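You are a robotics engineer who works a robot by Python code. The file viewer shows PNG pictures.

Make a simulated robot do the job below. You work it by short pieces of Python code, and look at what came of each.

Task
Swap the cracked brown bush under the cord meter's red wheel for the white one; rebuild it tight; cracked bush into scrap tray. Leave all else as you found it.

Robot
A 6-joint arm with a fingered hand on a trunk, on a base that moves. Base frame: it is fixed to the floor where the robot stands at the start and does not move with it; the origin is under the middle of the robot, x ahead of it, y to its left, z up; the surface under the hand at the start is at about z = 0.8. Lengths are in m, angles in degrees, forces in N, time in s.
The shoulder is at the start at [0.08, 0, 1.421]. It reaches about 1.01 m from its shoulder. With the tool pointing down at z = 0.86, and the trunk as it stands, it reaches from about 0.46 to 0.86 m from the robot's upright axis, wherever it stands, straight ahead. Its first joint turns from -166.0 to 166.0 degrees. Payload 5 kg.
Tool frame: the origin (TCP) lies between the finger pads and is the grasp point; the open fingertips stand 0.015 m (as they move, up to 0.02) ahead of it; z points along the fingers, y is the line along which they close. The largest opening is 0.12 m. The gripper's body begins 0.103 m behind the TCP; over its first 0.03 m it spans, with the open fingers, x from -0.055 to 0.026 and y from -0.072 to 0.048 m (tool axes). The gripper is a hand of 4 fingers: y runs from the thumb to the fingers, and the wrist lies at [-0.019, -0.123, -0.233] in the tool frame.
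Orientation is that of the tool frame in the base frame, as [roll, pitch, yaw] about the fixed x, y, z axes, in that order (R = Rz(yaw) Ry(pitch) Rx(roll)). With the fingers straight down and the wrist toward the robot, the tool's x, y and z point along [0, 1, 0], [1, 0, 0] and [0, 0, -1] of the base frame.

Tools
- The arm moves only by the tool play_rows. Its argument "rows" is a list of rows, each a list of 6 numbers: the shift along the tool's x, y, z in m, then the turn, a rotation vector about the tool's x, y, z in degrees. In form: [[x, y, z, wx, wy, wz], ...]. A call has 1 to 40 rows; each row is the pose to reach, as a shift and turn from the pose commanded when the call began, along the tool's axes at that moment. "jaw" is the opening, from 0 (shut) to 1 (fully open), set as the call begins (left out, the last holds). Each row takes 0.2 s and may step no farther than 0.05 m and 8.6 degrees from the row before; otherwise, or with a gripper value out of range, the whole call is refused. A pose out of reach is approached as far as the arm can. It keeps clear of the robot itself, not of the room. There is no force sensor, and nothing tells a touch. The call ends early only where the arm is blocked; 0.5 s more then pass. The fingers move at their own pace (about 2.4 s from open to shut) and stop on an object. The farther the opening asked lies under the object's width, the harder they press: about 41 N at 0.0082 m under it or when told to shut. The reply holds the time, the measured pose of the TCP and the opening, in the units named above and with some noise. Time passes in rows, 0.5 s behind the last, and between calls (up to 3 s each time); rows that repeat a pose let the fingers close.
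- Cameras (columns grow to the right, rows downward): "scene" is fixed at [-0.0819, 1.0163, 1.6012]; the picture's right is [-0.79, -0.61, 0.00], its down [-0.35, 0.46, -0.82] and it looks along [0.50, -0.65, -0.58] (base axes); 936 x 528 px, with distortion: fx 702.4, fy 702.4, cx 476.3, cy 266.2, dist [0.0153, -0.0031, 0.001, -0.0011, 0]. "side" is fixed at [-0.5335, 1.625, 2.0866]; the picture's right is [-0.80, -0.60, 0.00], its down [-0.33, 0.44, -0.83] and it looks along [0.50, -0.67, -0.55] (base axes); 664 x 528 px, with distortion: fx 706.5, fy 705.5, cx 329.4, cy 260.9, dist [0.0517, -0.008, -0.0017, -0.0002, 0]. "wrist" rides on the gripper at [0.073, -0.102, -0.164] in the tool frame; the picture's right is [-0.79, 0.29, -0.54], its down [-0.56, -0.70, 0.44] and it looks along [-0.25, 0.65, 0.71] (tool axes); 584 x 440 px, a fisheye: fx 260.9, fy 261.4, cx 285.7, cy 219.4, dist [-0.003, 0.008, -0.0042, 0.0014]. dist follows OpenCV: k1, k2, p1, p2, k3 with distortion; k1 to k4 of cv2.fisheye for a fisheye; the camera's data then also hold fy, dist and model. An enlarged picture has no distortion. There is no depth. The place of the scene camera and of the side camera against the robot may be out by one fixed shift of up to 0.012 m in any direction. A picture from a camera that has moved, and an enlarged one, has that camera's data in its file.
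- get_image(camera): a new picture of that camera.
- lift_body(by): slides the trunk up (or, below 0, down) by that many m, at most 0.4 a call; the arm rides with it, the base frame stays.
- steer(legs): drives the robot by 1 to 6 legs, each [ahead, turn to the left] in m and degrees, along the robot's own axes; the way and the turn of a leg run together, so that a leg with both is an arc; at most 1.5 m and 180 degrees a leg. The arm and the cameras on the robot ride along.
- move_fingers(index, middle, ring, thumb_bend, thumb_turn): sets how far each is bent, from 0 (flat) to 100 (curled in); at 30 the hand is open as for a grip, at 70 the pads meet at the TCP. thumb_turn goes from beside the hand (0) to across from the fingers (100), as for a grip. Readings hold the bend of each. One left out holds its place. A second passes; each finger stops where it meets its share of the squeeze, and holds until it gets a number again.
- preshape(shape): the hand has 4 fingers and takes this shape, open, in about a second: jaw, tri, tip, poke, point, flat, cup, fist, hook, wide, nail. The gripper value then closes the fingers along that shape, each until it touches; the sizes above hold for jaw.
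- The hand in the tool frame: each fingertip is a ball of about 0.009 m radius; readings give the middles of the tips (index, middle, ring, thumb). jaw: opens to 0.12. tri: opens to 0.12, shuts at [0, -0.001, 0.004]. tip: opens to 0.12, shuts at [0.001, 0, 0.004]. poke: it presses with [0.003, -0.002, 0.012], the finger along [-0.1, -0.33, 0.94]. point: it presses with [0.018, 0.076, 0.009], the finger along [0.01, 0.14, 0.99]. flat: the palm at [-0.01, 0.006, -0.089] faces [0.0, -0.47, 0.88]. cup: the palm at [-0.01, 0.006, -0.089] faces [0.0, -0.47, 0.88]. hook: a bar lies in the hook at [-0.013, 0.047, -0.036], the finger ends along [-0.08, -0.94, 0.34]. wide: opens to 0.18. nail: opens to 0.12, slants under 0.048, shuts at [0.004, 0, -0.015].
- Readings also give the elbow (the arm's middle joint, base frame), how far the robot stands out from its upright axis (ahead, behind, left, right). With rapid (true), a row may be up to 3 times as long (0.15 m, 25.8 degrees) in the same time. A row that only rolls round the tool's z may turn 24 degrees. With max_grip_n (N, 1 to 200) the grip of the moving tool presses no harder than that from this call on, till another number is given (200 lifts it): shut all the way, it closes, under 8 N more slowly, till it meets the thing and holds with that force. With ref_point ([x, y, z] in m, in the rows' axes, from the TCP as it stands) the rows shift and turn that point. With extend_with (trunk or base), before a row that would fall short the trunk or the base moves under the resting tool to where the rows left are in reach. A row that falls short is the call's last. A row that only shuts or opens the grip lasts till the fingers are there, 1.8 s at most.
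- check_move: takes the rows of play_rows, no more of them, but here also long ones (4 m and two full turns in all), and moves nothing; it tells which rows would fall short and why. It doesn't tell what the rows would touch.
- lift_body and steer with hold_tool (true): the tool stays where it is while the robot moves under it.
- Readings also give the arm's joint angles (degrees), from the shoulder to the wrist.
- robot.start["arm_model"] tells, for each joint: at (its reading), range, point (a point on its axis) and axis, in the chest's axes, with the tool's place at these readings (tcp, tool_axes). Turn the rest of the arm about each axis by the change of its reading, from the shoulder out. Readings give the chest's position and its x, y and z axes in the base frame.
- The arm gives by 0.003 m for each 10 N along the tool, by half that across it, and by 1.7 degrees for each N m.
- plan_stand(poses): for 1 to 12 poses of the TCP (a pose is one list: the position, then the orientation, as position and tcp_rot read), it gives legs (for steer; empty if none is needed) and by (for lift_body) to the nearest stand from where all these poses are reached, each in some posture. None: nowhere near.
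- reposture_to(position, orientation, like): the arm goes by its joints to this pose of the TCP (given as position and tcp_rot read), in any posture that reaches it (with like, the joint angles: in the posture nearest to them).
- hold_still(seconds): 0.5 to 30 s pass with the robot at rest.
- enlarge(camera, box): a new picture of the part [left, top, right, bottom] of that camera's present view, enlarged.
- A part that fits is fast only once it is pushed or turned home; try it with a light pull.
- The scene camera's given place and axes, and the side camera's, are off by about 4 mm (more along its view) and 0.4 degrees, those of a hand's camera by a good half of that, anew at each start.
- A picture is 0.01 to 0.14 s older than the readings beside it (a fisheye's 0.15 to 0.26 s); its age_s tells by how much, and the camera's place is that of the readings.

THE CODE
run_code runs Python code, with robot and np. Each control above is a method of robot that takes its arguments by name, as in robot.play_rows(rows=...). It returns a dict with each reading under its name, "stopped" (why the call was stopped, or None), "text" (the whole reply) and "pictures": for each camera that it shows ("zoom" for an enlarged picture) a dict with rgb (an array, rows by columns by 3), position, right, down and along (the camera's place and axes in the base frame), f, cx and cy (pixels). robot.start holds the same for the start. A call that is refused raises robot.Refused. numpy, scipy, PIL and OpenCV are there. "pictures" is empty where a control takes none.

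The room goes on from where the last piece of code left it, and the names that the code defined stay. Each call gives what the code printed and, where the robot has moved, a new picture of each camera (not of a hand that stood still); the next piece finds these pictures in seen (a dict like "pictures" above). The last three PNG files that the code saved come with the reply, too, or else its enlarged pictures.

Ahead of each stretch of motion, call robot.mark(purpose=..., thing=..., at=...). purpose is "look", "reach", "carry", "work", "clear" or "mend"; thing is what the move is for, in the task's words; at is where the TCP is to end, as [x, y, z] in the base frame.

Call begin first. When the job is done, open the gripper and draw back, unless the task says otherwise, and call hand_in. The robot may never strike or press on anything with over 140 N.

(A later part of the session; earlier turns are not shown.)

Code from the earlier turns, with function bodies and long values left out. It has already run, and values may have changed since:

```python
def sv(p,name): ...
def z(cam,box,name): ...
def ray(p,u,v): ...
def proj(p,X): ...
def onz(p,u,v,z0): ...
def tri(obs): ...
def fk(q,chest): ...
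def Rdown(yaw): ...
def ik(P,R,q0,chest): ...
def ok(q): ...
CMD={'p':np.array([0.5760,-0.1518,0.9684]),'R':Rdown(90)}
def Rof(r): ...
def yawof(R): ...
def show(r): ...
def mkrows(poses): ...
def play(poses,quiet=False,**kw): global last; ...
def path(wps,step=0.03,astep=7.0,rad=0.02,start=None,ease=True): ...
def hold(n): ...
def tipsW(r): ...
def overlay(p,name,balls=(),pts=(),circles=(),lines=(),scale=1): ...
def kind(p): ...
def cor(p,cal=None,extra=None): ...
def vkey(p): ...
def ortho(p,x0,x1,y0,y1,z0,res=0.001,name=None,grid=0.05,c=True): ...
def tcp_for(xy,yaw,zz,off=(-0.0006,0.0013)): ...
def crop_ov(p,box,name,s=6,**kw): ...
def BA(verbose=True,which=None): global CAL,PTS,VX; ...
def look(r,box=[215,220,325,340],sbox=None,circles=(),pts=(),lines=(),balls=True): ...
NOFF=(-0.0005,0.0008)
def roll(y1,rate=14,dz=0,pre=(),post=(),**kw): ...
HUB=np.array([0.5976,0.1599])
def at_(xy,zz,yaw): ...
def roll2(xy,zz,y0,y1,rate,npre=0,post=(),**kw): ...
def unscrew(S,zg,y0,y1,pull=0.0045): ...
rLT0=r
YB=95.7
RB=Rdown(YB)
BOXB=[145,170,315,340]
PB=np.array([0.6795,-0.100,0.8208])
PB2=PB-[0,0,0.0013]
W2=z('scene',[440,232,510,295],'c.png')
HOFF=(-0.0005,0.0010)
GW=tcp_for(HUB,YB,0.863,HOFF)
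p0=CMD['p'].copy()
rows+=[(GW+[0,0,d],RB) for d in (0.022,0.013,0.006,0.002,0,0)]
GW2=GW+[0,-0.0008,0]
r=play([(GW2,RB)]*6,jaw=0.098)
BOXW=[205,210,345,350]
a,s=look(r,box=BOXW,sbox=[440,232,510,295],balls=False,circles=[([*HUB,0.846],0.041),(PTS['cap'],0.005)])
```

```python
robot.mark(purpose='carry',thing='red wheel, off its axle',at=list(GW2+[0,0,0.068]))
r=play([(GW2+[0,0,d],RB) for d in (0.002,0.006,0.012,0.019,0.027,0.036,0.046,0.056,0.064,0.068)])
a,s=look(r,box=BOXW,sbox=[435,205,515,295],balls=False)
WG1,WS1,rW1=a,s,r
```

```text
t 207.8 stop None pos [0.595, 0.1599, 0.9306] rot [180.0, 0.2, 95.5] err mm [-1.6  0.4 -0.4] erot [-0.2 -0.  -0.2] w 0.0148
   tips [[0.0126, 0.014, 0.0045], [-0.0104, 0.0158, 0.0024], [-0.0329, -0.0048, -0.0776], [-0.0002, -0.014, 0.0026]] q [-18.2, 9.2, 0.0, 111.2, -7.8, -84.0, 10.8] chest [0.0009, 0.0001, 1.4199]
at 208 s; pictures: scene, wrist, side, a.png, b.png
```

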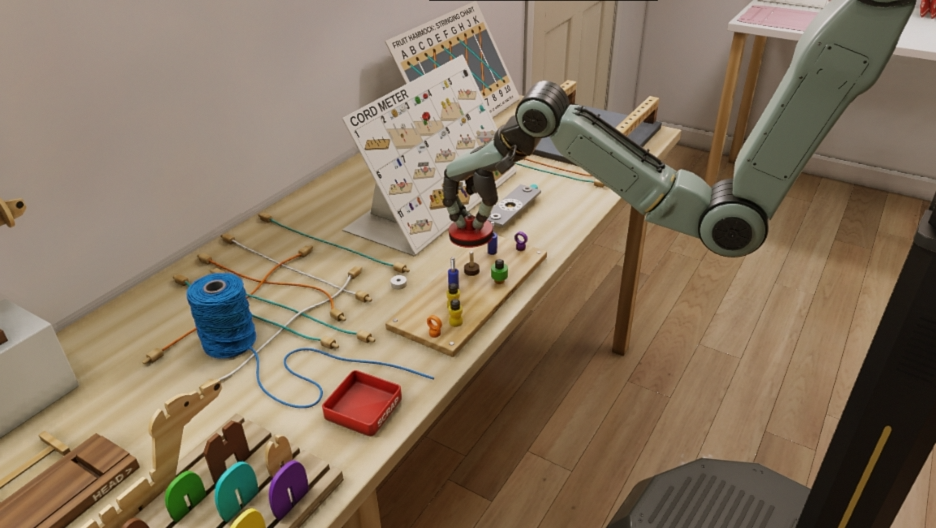

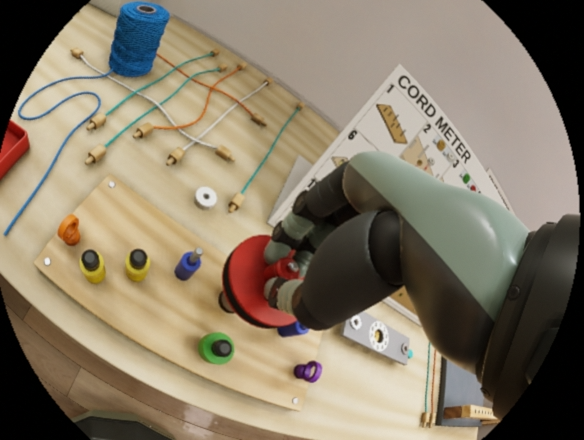

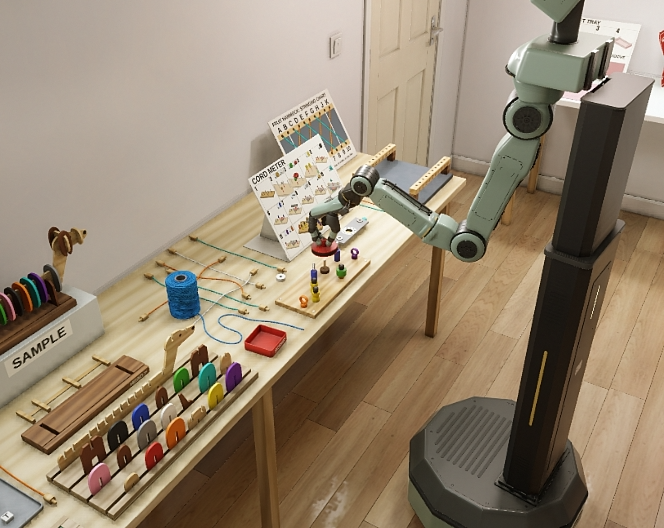

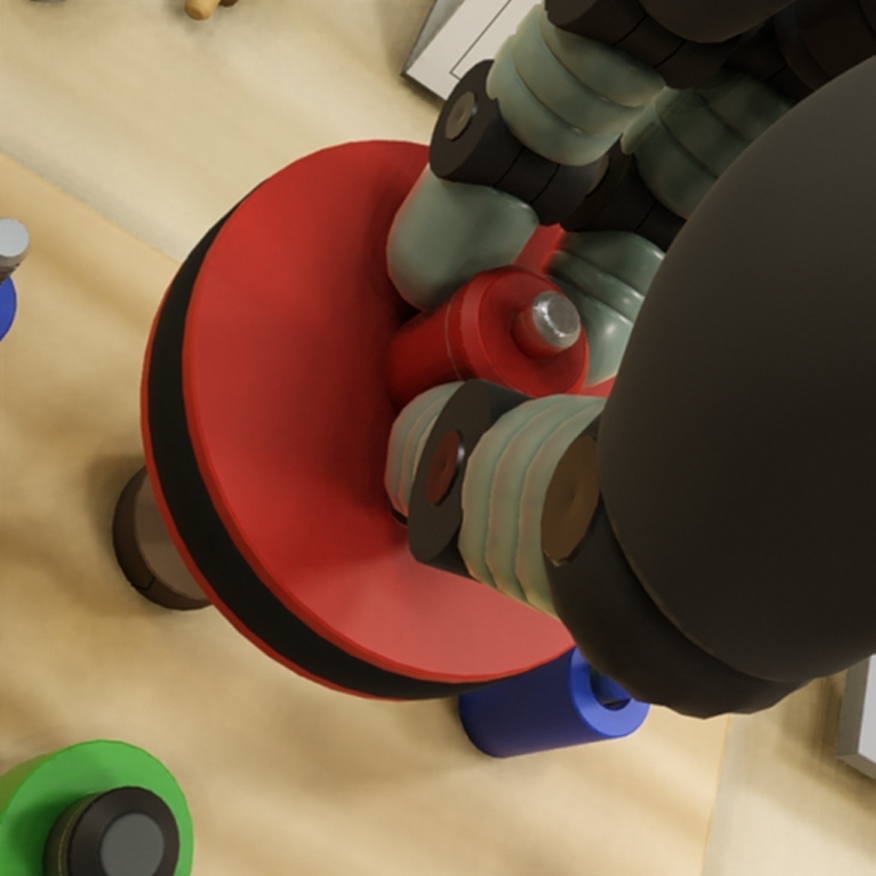

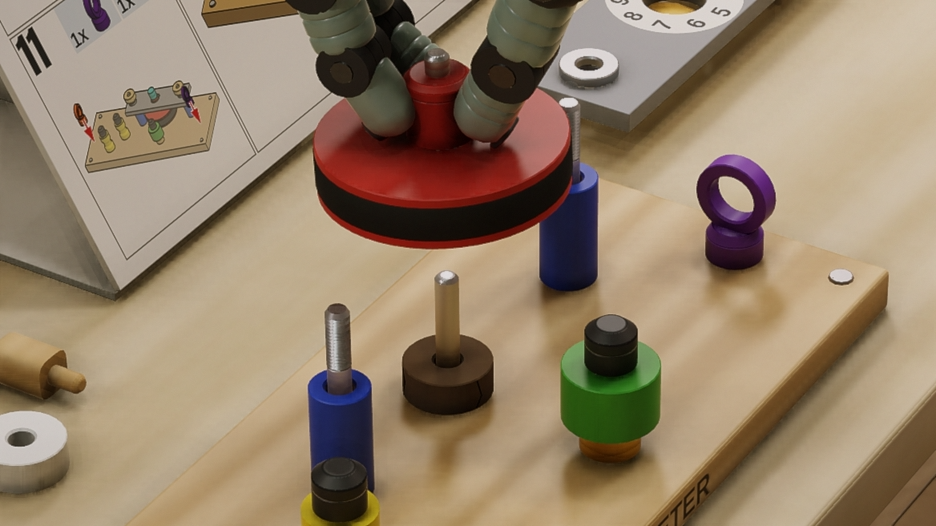

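```python
PW=np.array([0.584,-0.048,0.8345])
robot.mark(purpose='carry',thing='red wheel to a free spot on the table',at=list(PW))
rows=path([([0.595,0.13,0.938],RB),([0.586,-0.035,0.935],RB),(PW+[0,0,0.05],RB),(PW+[0,0,0.011],RB)],step=0.03,rad=0.035)
rows+=[(PW+[0,0,d],RB) for d in (0.006,0.0025,0.0005,0)]
r=play(rows)
robot.mark(purpose='clear',thing='red wheel',at=list(PW+[0,0,0.05]))
r=play(hold(1),jaw=0.35)
a,s=look(r,box=BOXW,balls=False)
WG2,WS2,rW2=a,s,r
X1=z('scene',[456,245,490,280],'c.png')
overlay(cor(X1),'c.png',circles=[([*HUB,0.828],0.015),([*HUB,0.816],0.015),([*HUB,0.860],0.0025)])
```

```text
t 211.3 stop None pos [0.5835, -0.0491, 0.8353] rot [180.0, 0.2, 95.5] err mm [-0.5 -1.1  0.8] erot [-0.2 -0.  -0.2] w 0.0151
   tips [[0.0126, 0.014, 0.0045], [-0.0121, 0.0154, 0.0025], [-0.0329, -0.0048, -0.0776], [-0.0002, -0.014, 0.0026]] q [11.6, 1.9, 0.0, 103.6, 10.7, -69.8, -17.7] chest [0.0007, -0.0001, 1.4199]
t 212.8 stop None pos [0.5836, -0.0491, 0.8352] rot [180.0, 0.2, 95.5] err mm [-0.4 -1.1  0.7] erot [-0.2 -0.  -0.2] w 0.0424
   tips [[0.0123, 0.0297, 0.004], [-0.0111, 0.0304, 0.0049], [-0.0322, -0.009, -0.0661], [-0.0008, -0.0316, 0.0031]] q [11.6, 1.9, 0.0, 103.5, 10.7, -69.9, -17.7] chest [0.0007, 0.0, 1.4199]
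at 213 s; pictures: scene, wrist, side, a.png, b.png, c.png
```

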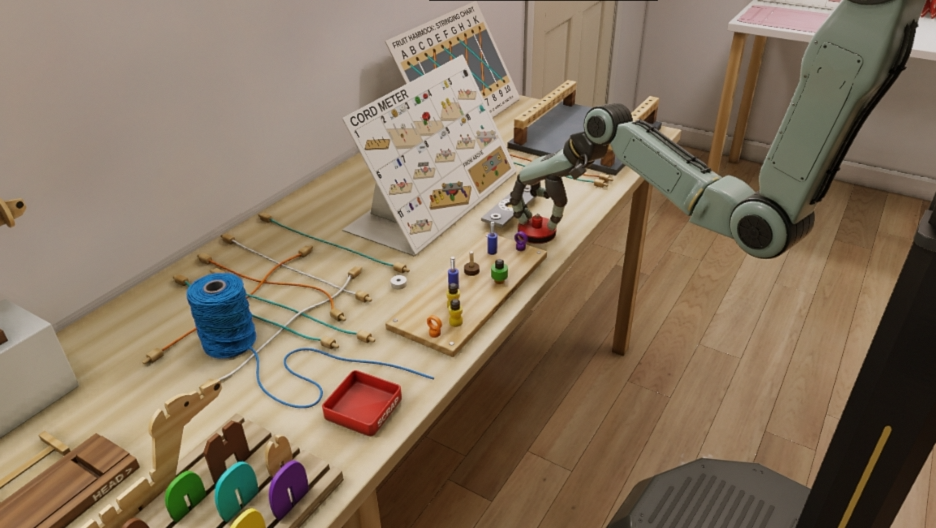

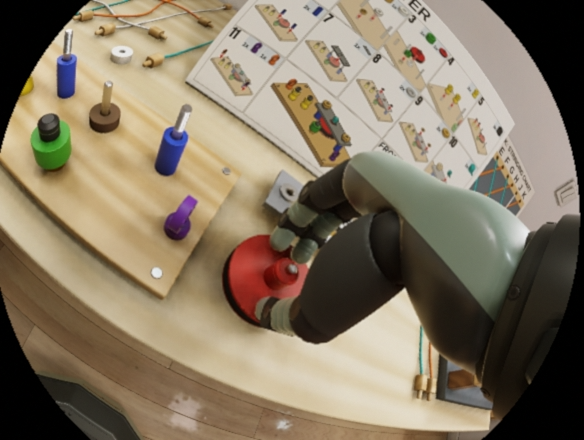

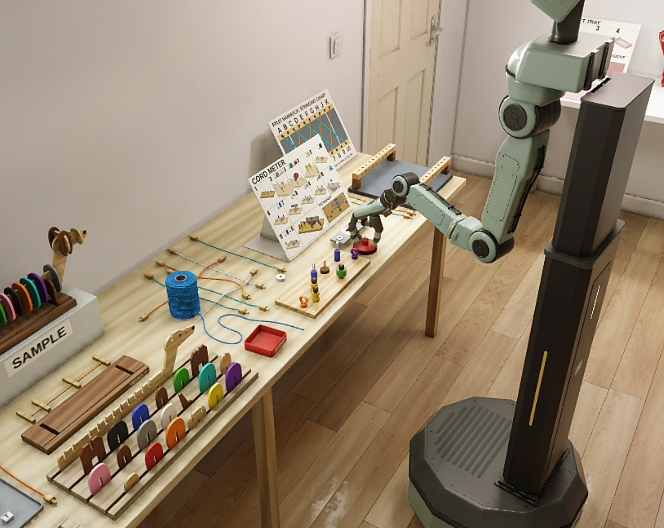

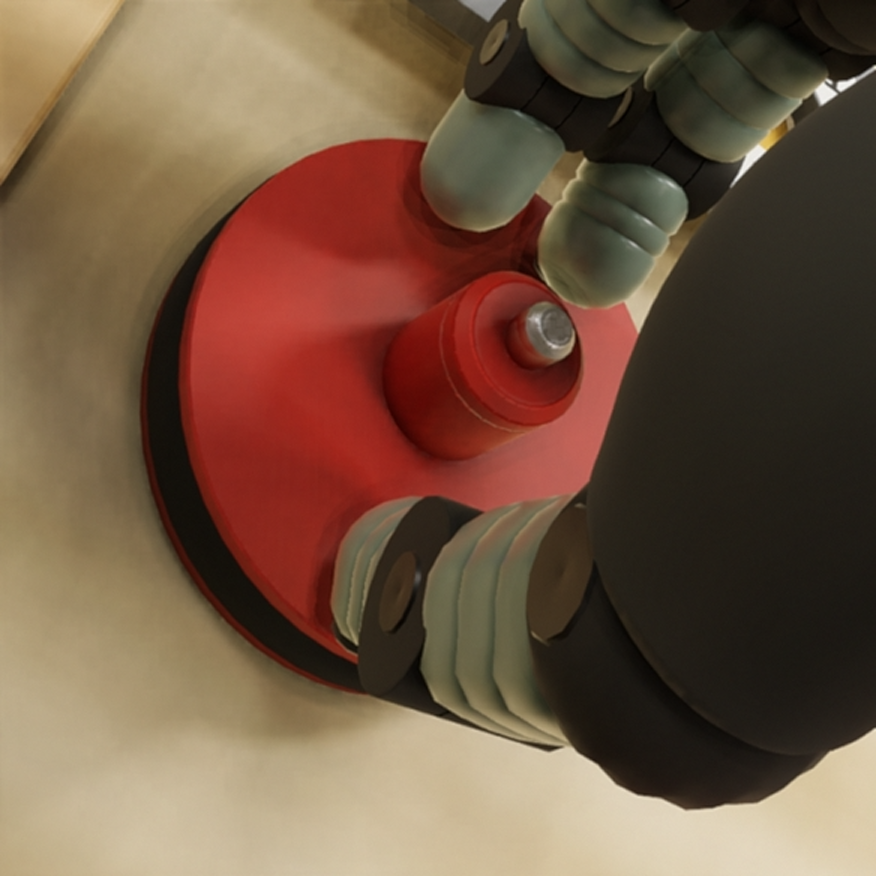

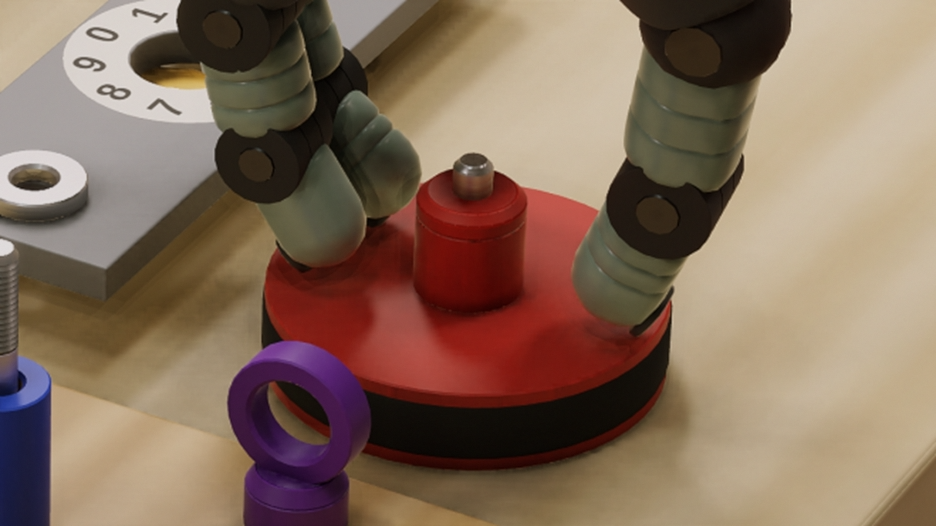

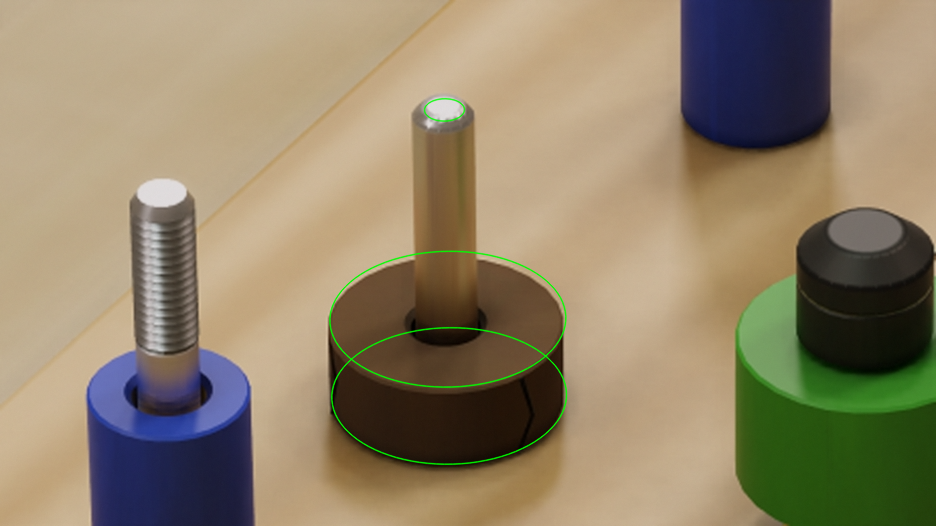

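```python
pic=rLT0['pictures']['wrist']
im=ortho(pic,0.60,0.78,0.18,0.44,0.806,res=0.0003,grid=0.02,name='a.png')
print(onz(cor(WG2),547/1.5,332/1.5,0.8465))
im=ortho(rW1['pictures']['wrist'],0.45,0.78,0.0,0.62,0.806,res=0.0006,grid=0.05,name='b.png')
```

```text
Traceback (most recent call last):
  File "code56", line 2, in <module>
    pic=rLT0['pictures']['wrist']
        ~~~~~~~~~~~~~~~~^^^^^^^^^
KeyError: 'wrist'
at 213 s; pictures: none, as the robot has not moved
```

```python
X2=z('scene',[340,250,430,330],'c.png')
im=ortho(X2,0.60,0.78,0.18,0.44,0.806,res=0.0003,grid=0.02,name='a.png')
print(onz(cor(WG2),547/1.5,332/1.5,0.8465))
X3=z('scene',[310,355,420,445],'c.png')
im=ortho(X3,0.44,0.62,0.42,0.64,0.80,res=0.0004,grid=0.02,name='b.png')
```

```text
[ 0.5831 -0.0478  0.8465]
at 213 s; pictures: a.png, c.png, b.png
```

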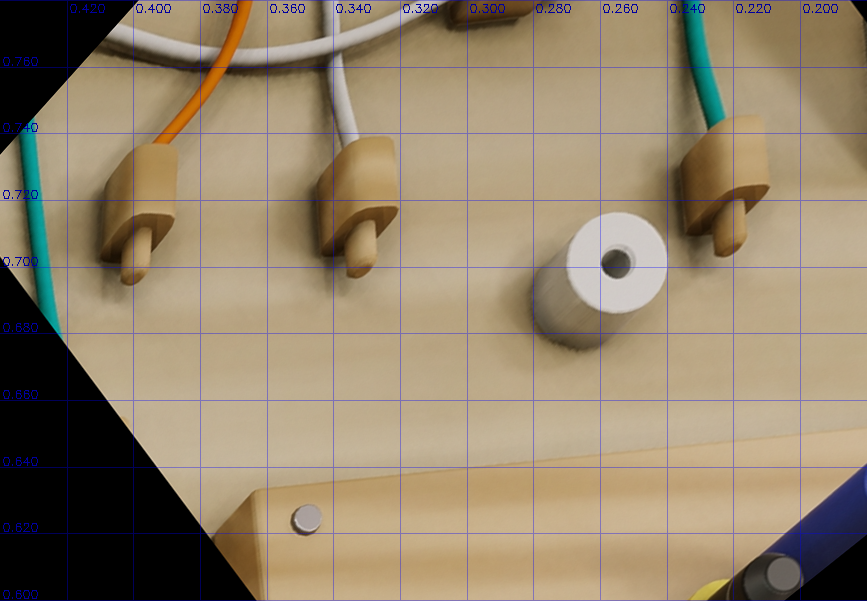

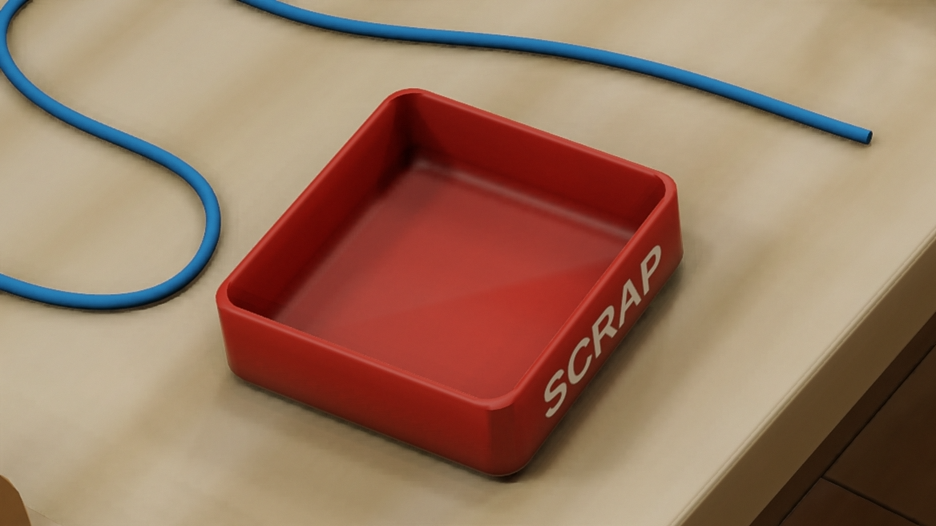

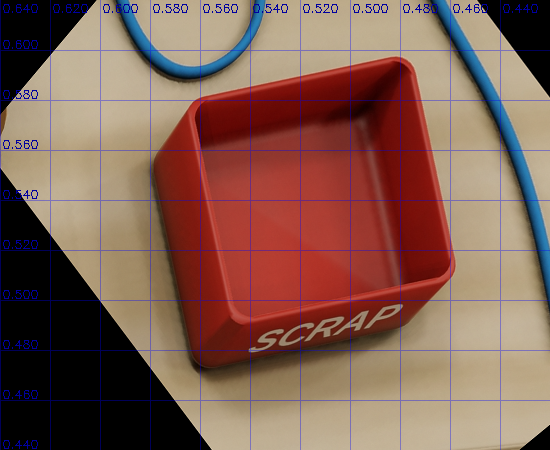

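```python
YU=142;RU=Rdown(YU)
GU=tcp_for(HUB,YU,0.8297,NOFF)
robot.mark(purpose='reach',thing='cracked brown bush',at=list(GU))
p0=CMD['p'].copy()
rows=path([(p0+[0,0,0.07],Rdown(100)),([0.593,0.07,0.922],Rdown(125)),(GU+[0,0,0.085],RU),(GU+[0,0,0.038],RU)],step=0.03,rad=0.035)
rows+=[(GU+[0,0,d],RU) for d in (0.026,0.015,0.007,0.0025,0,0)]
r=play(rows,jaw=0.33)
BOXU=[235,225,335,325]
a,s=look(r,box=BOXU,balls=False,circles=[([*HUB,0.8275],0.015),([*HUB,0.860],0.0025)])
UG0,rU0=a,r
```

```text
t 216.9 stop None pos [0.5982, 0.1603, 0.8315] rot [-180.0, 0.0, 141.9] err mm [1.5 0.7 1.8] erot [-0.   0.  -0.1] w 0.041
   tips [[0.011, 0.0289, 0.0048], [-0.0107, 0.0287, 0.0037], [-0.0329, -0.0088, -0.0657], [-0.0002, -0.0307, 0.0027]] q [-6.4, 11.5, 0.0, 90.7, 26.3, -76.0, -46.0] chest [0.0005, -0.0001, 1.4199]
at 217 s; pictures: scene, wrist, side, a.png, b.png
```

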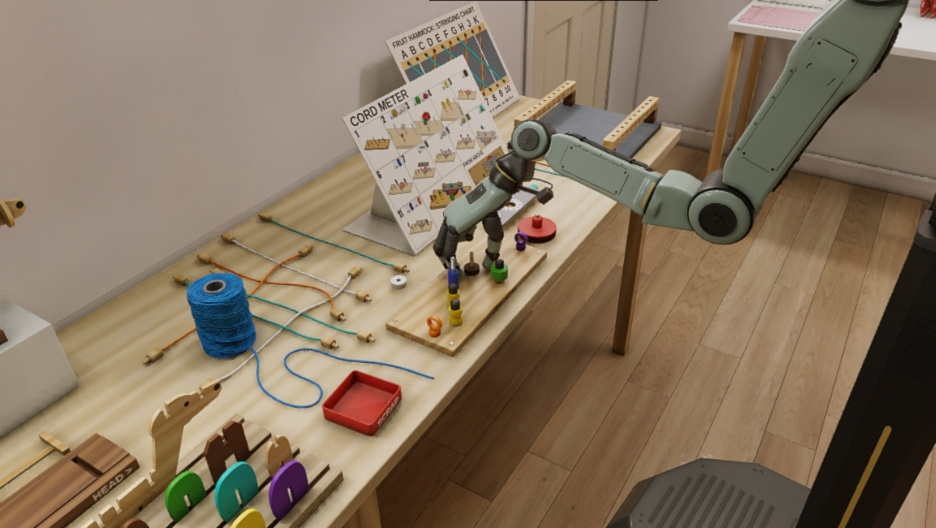

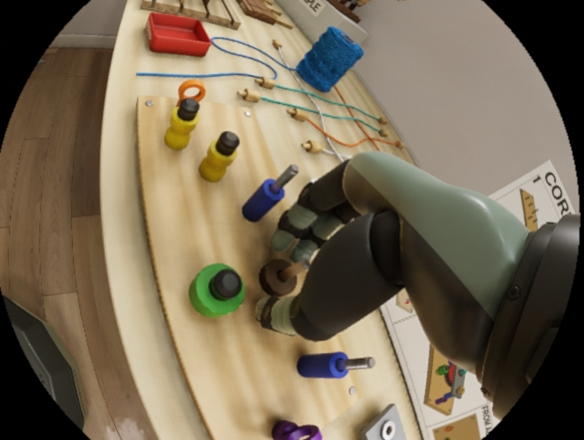

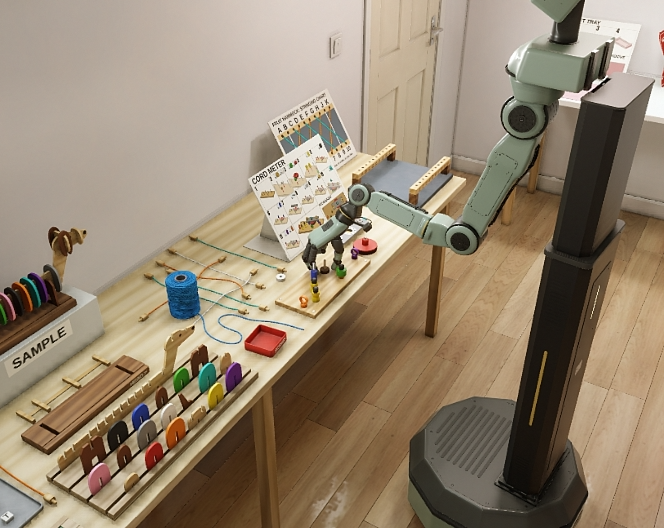

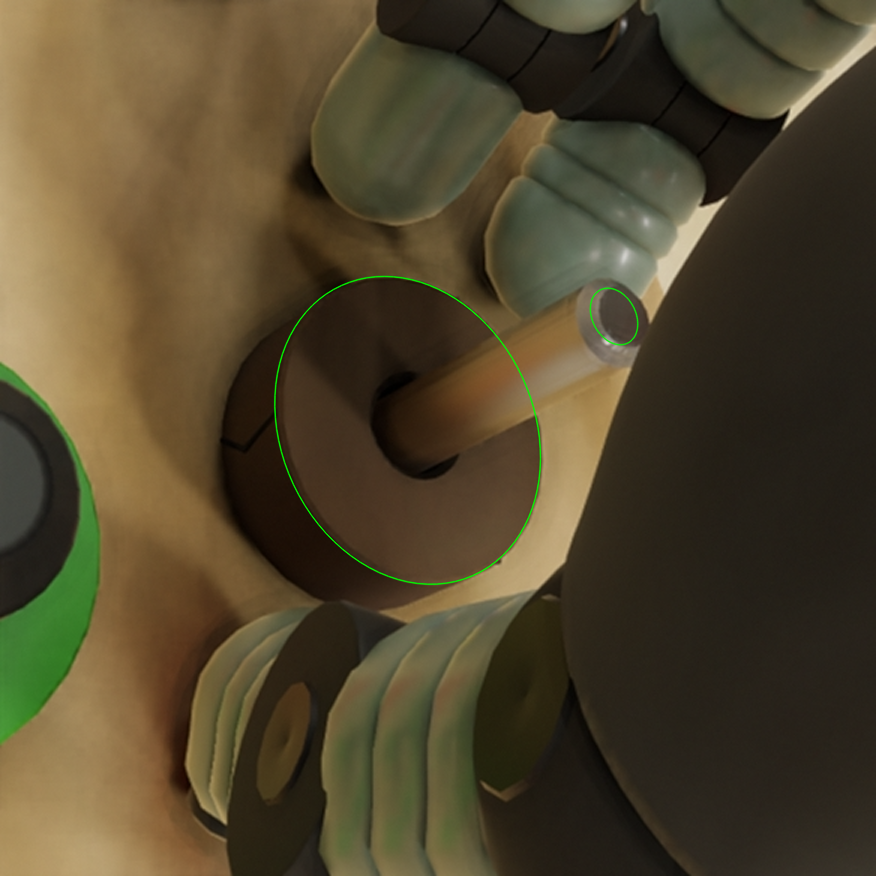

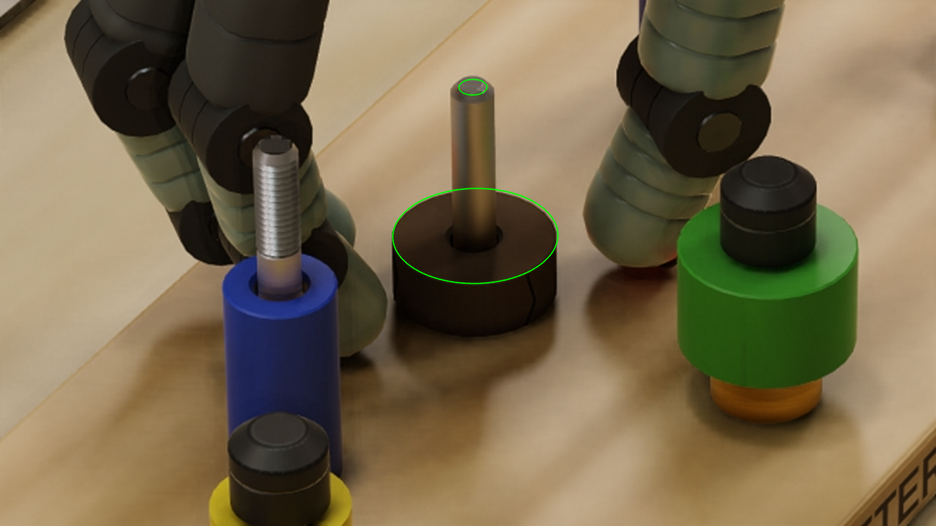

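```python
GU2=GU+[-0.0005,-0.0003,0.0006]
r=play([(GU2,RU)]*4,jaw=0.17)
c=z('wrist',BOXU,'c.png'); UG1,rU1=c,r
robot.mark(purpose='carry',thing='cracked brown bush, off the axle',at=list(GU2+[0,0,0.055]))
r=play([(GU2+[0,0,d],RU) for d in (0.002,0.006,0.012,0.019,0.027,0.036,0.045,0.052,0.055)])
a,s=look(r,box=BOXU,balls=False,circles=[([*HUB,0.860],0.0025)])
UG2,rU2=a,r
```

```text
t 218.4 stop None pos [0.5966, 0.1589, 0.8307] rot [-180.0, 0.1, 141.9] err mm [ 0.4 -0.4  0.4] erot [-0.1 -0.1 -0.1] w 0.0217
   tips [[0.0107, 0.019, 0.0044], [-0.0114, 0.0197, 0.0038], [-0.0326, -0.0079, -0.0722], [0.0006, -0.0203, 0.0032]] q [-6.4, 11.4, 0.0, 90.9, 26.2, -76.0, -46.0] chest [0.0004, 0.0, 1.4199]
t 220.7 stop None pos [0.5976, 0.1586, 0.8863] rot [-180.0, 0.0, 142.0] err mm [ 1.4 -0.7  1. ] erot [-0.  0.  0.] w 0.0241
   tips [[0.0105, 0.0173, 0.0039], [-0.0116, 0.0198, 0.0045], [-0.0336, -0.0048, -0.078], [0.0001, -0.0206, 0.0032]] q [-6.2, 12.7, 0.0, 98.5, 25.6, -84.1, -42.2] chest [0.0008, 0.0001, 1.4199]
at 221 s; pictures: scene, wrist, side, c.png, a.png, b.png
```

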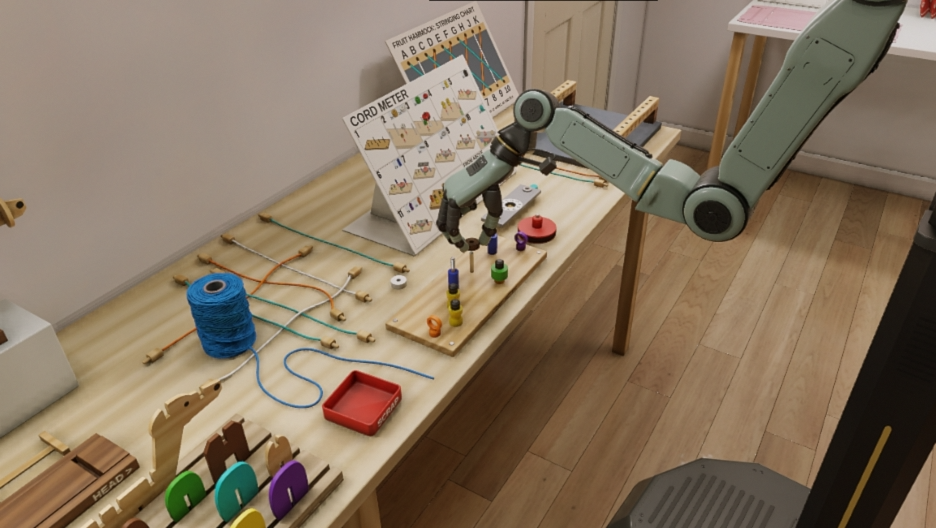

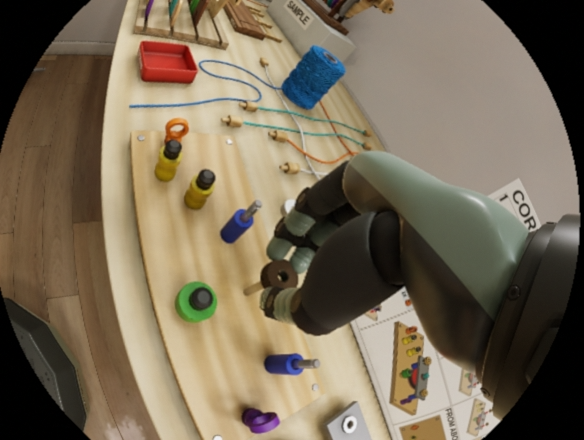

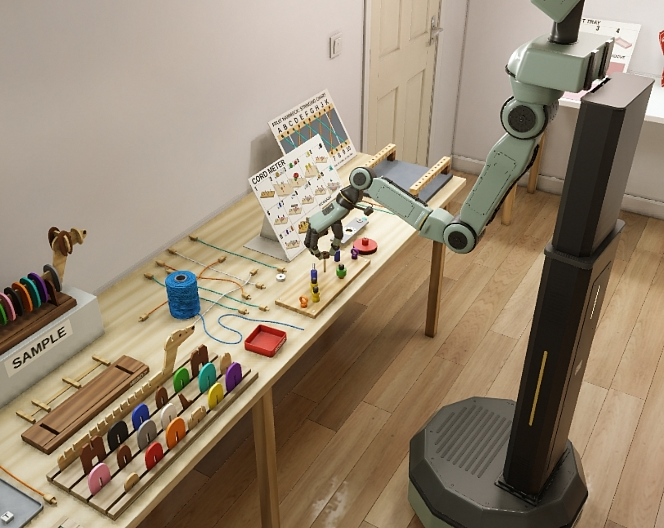

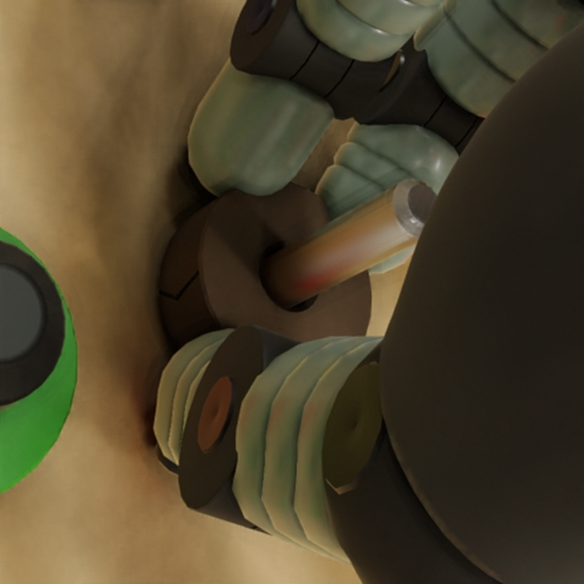

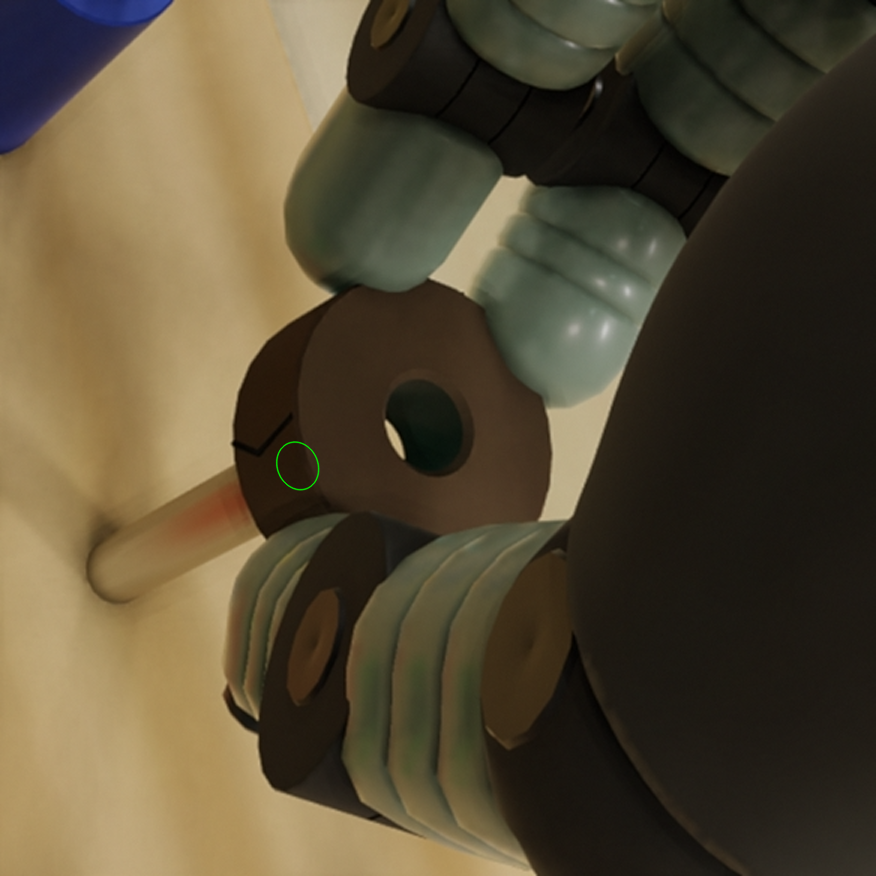

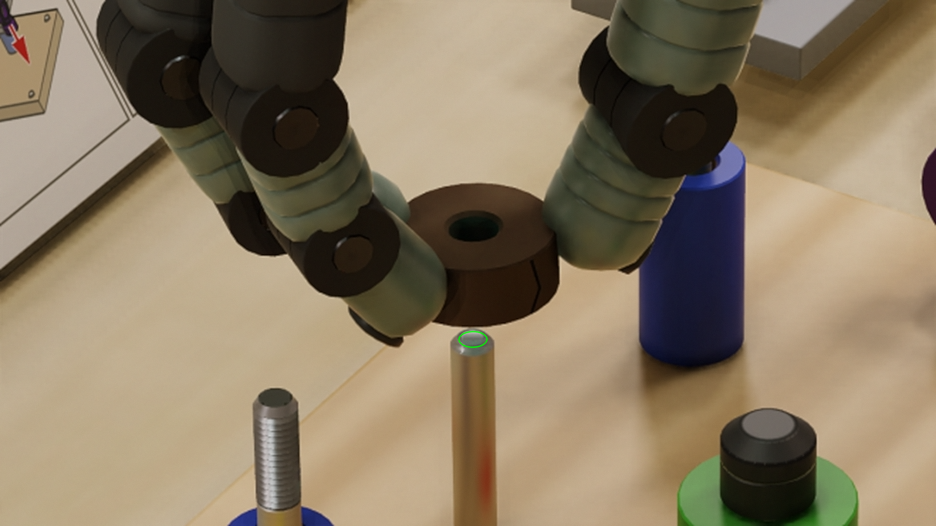

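```python
PU=np.array([0.663,0.335,0.8150]);RP=Rdown(175)
robot.mark(purpose='carry',thing='cracked brown bush, aside next to the white bush',at=list(PU))
rows=path([([0.612,0.172,0.912],Rdown(145)),([0.66,0.27,0.905],Rdown(165)),(PU+[0,0,0.045],RP),(PU+[0,0,0.011],RP)],step=0.028,rad=0.03)
rows+=[(PU+[0,0,d],RP) for d in (0.006,0.0025,0.0005,0)]
r=play(rows)
robot.mark(purpose='clear',thing='cracked brown bush',at=list(PU+[0,0,0.04]))
r=play(hold(1),jaw=0.33)
a,s=look(r,box=BOXU,balls=False)
UG3,US3,rU3=a,s,r
```

```text
t 224.2 stop None pos [0.6631, 0.3351, 0.8152] rot [180.0, -0.1, 174.8] err mm [0.1 0.1 0.2] erot [ 0.   0.1 -0.2] w 0.0229
   tips [[0.0105, 0.0173, 0.0039], [-0.012, 0.0202, 0.0036], [-0.0336, -0.0048, -0.078], [0.0001, -0.0206, 0.0032]] q [-19.6, 41.4, 0.0, 39.4, 36.2, -67.8, -75.4] chest [0.0006, 0.0, 1.4199]
t 225.9 stop None pos [0.6618, 0.3342, 0.8157] rot [-179.9, -0.1, 174.8] err mm [-1.2 -0.8  0.7] erot [-0.1  0.1 -0.2] w 0.039
   tips [[0.0108, 0.0247, 0.0034], [-0.0115, 0.0234, 0.0027], [-0.0335, -0.008, -0.0677], [0.0011, -0.0237, 0.0014]] q [-19.6, 41.2, 0.0, 39.5, 36.1, -67.9, -75.3] chest [0.0006, -0.0002, 1.4199]
at 226 s; pictures: scene, wrist, side, a.png, b.png
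```

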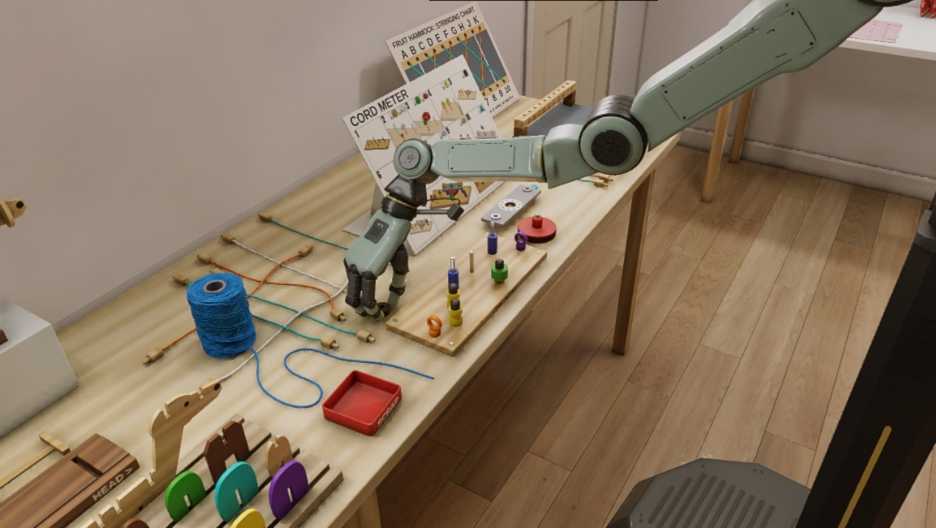

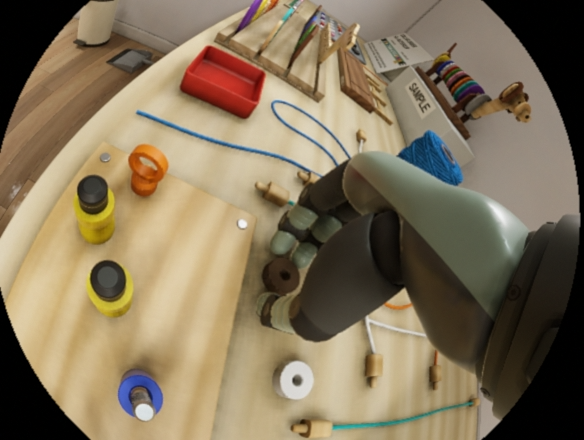

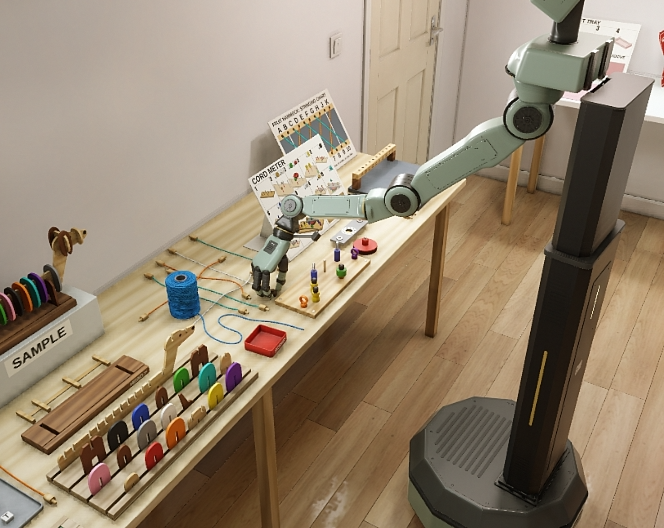

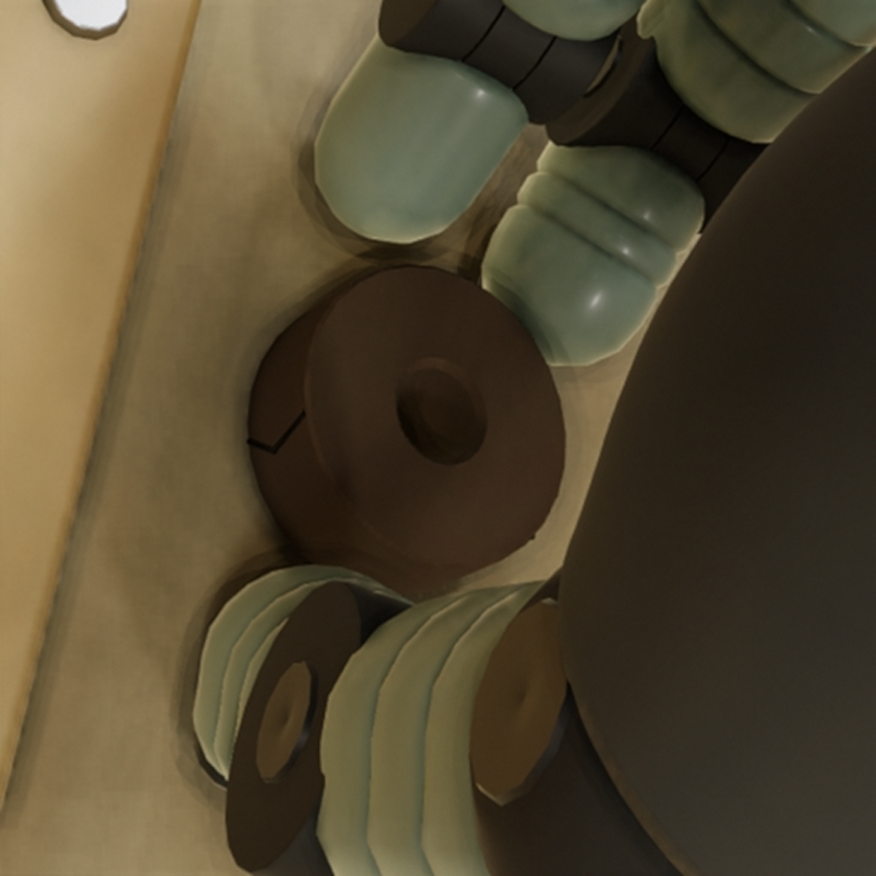

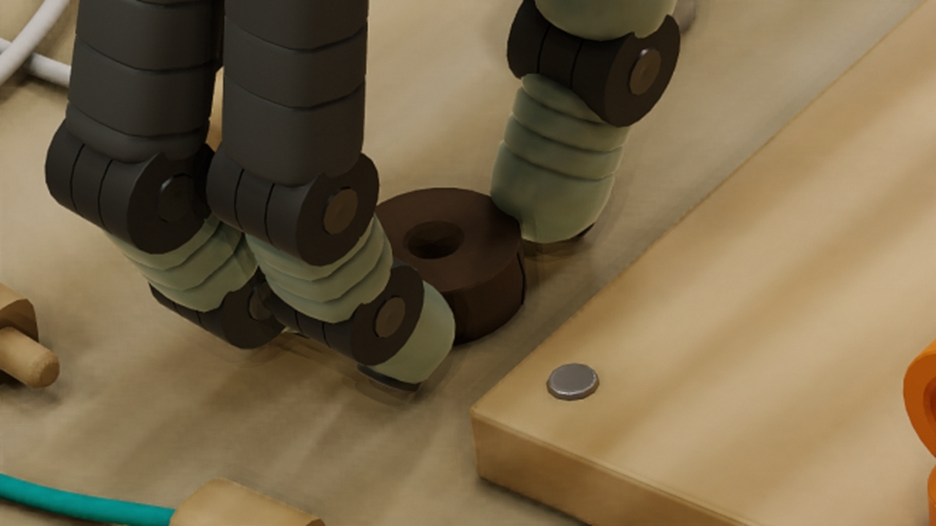

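```python
X4=z('wrist',[260,345,330,415],'c.png')
CB=onz(cor(UG3),442/1.5,411/1.5,0.8115); print(CB)
WB=PTS['bush'][:2].copy()
overlay(cor(X4),'c.png',circles=[([*WB,0.812],0.015)])
GV=tcp_for(WB,YU,0.8150,NOFF)
robot.mark(purpose='reach',thing='white bush',at=list(GV))
p0=CMD['p'].copy()
rows=[(p0+[0,0,0.004],RP),(p0+[0,0,0.014],RP)]
rows+=path([(p0+[0,0,0.036],Rdown(172)),(GV+[0,0,0.04],Rdown(145)),(GV+[0,0,0.02],RU)],step=0.022,rad=0.015,start=rows[-1],ease=False)
rows+=[(GV+[0,0,d],RU) for d in (0.012,0.006,0.002,0,0)]
r=play(rows)
a,s=look(r,box=BOXU,balls=False,circles=[([*WB,0.812],0.015)])
```

```text
[0.6653 0.3384 0.8115]
t 228.8 stop None pos [0.6947, 0.261, 0.8153] rot [180.0, 0.2, 141.9] err mm [-0.8  1.6  0.3] erot [-0.1 -0.2 -0.1] w 0.0402
   tips [[0.0122, 0.0288, 0.0051], [-0.0109, 0.0303, 0.0046], [-0.0335, -0.0078, -0.0659], [0.0004, -0.0299, 0.0027]] q [-15.4, 29.5, 0.0, 60.7, 24.0, -61.1, -42.7] chest [0.0003, -0.0001, 1.4199]
at 229 s; pictures: scene, wrist, side, c.png, a.png, b.png
```

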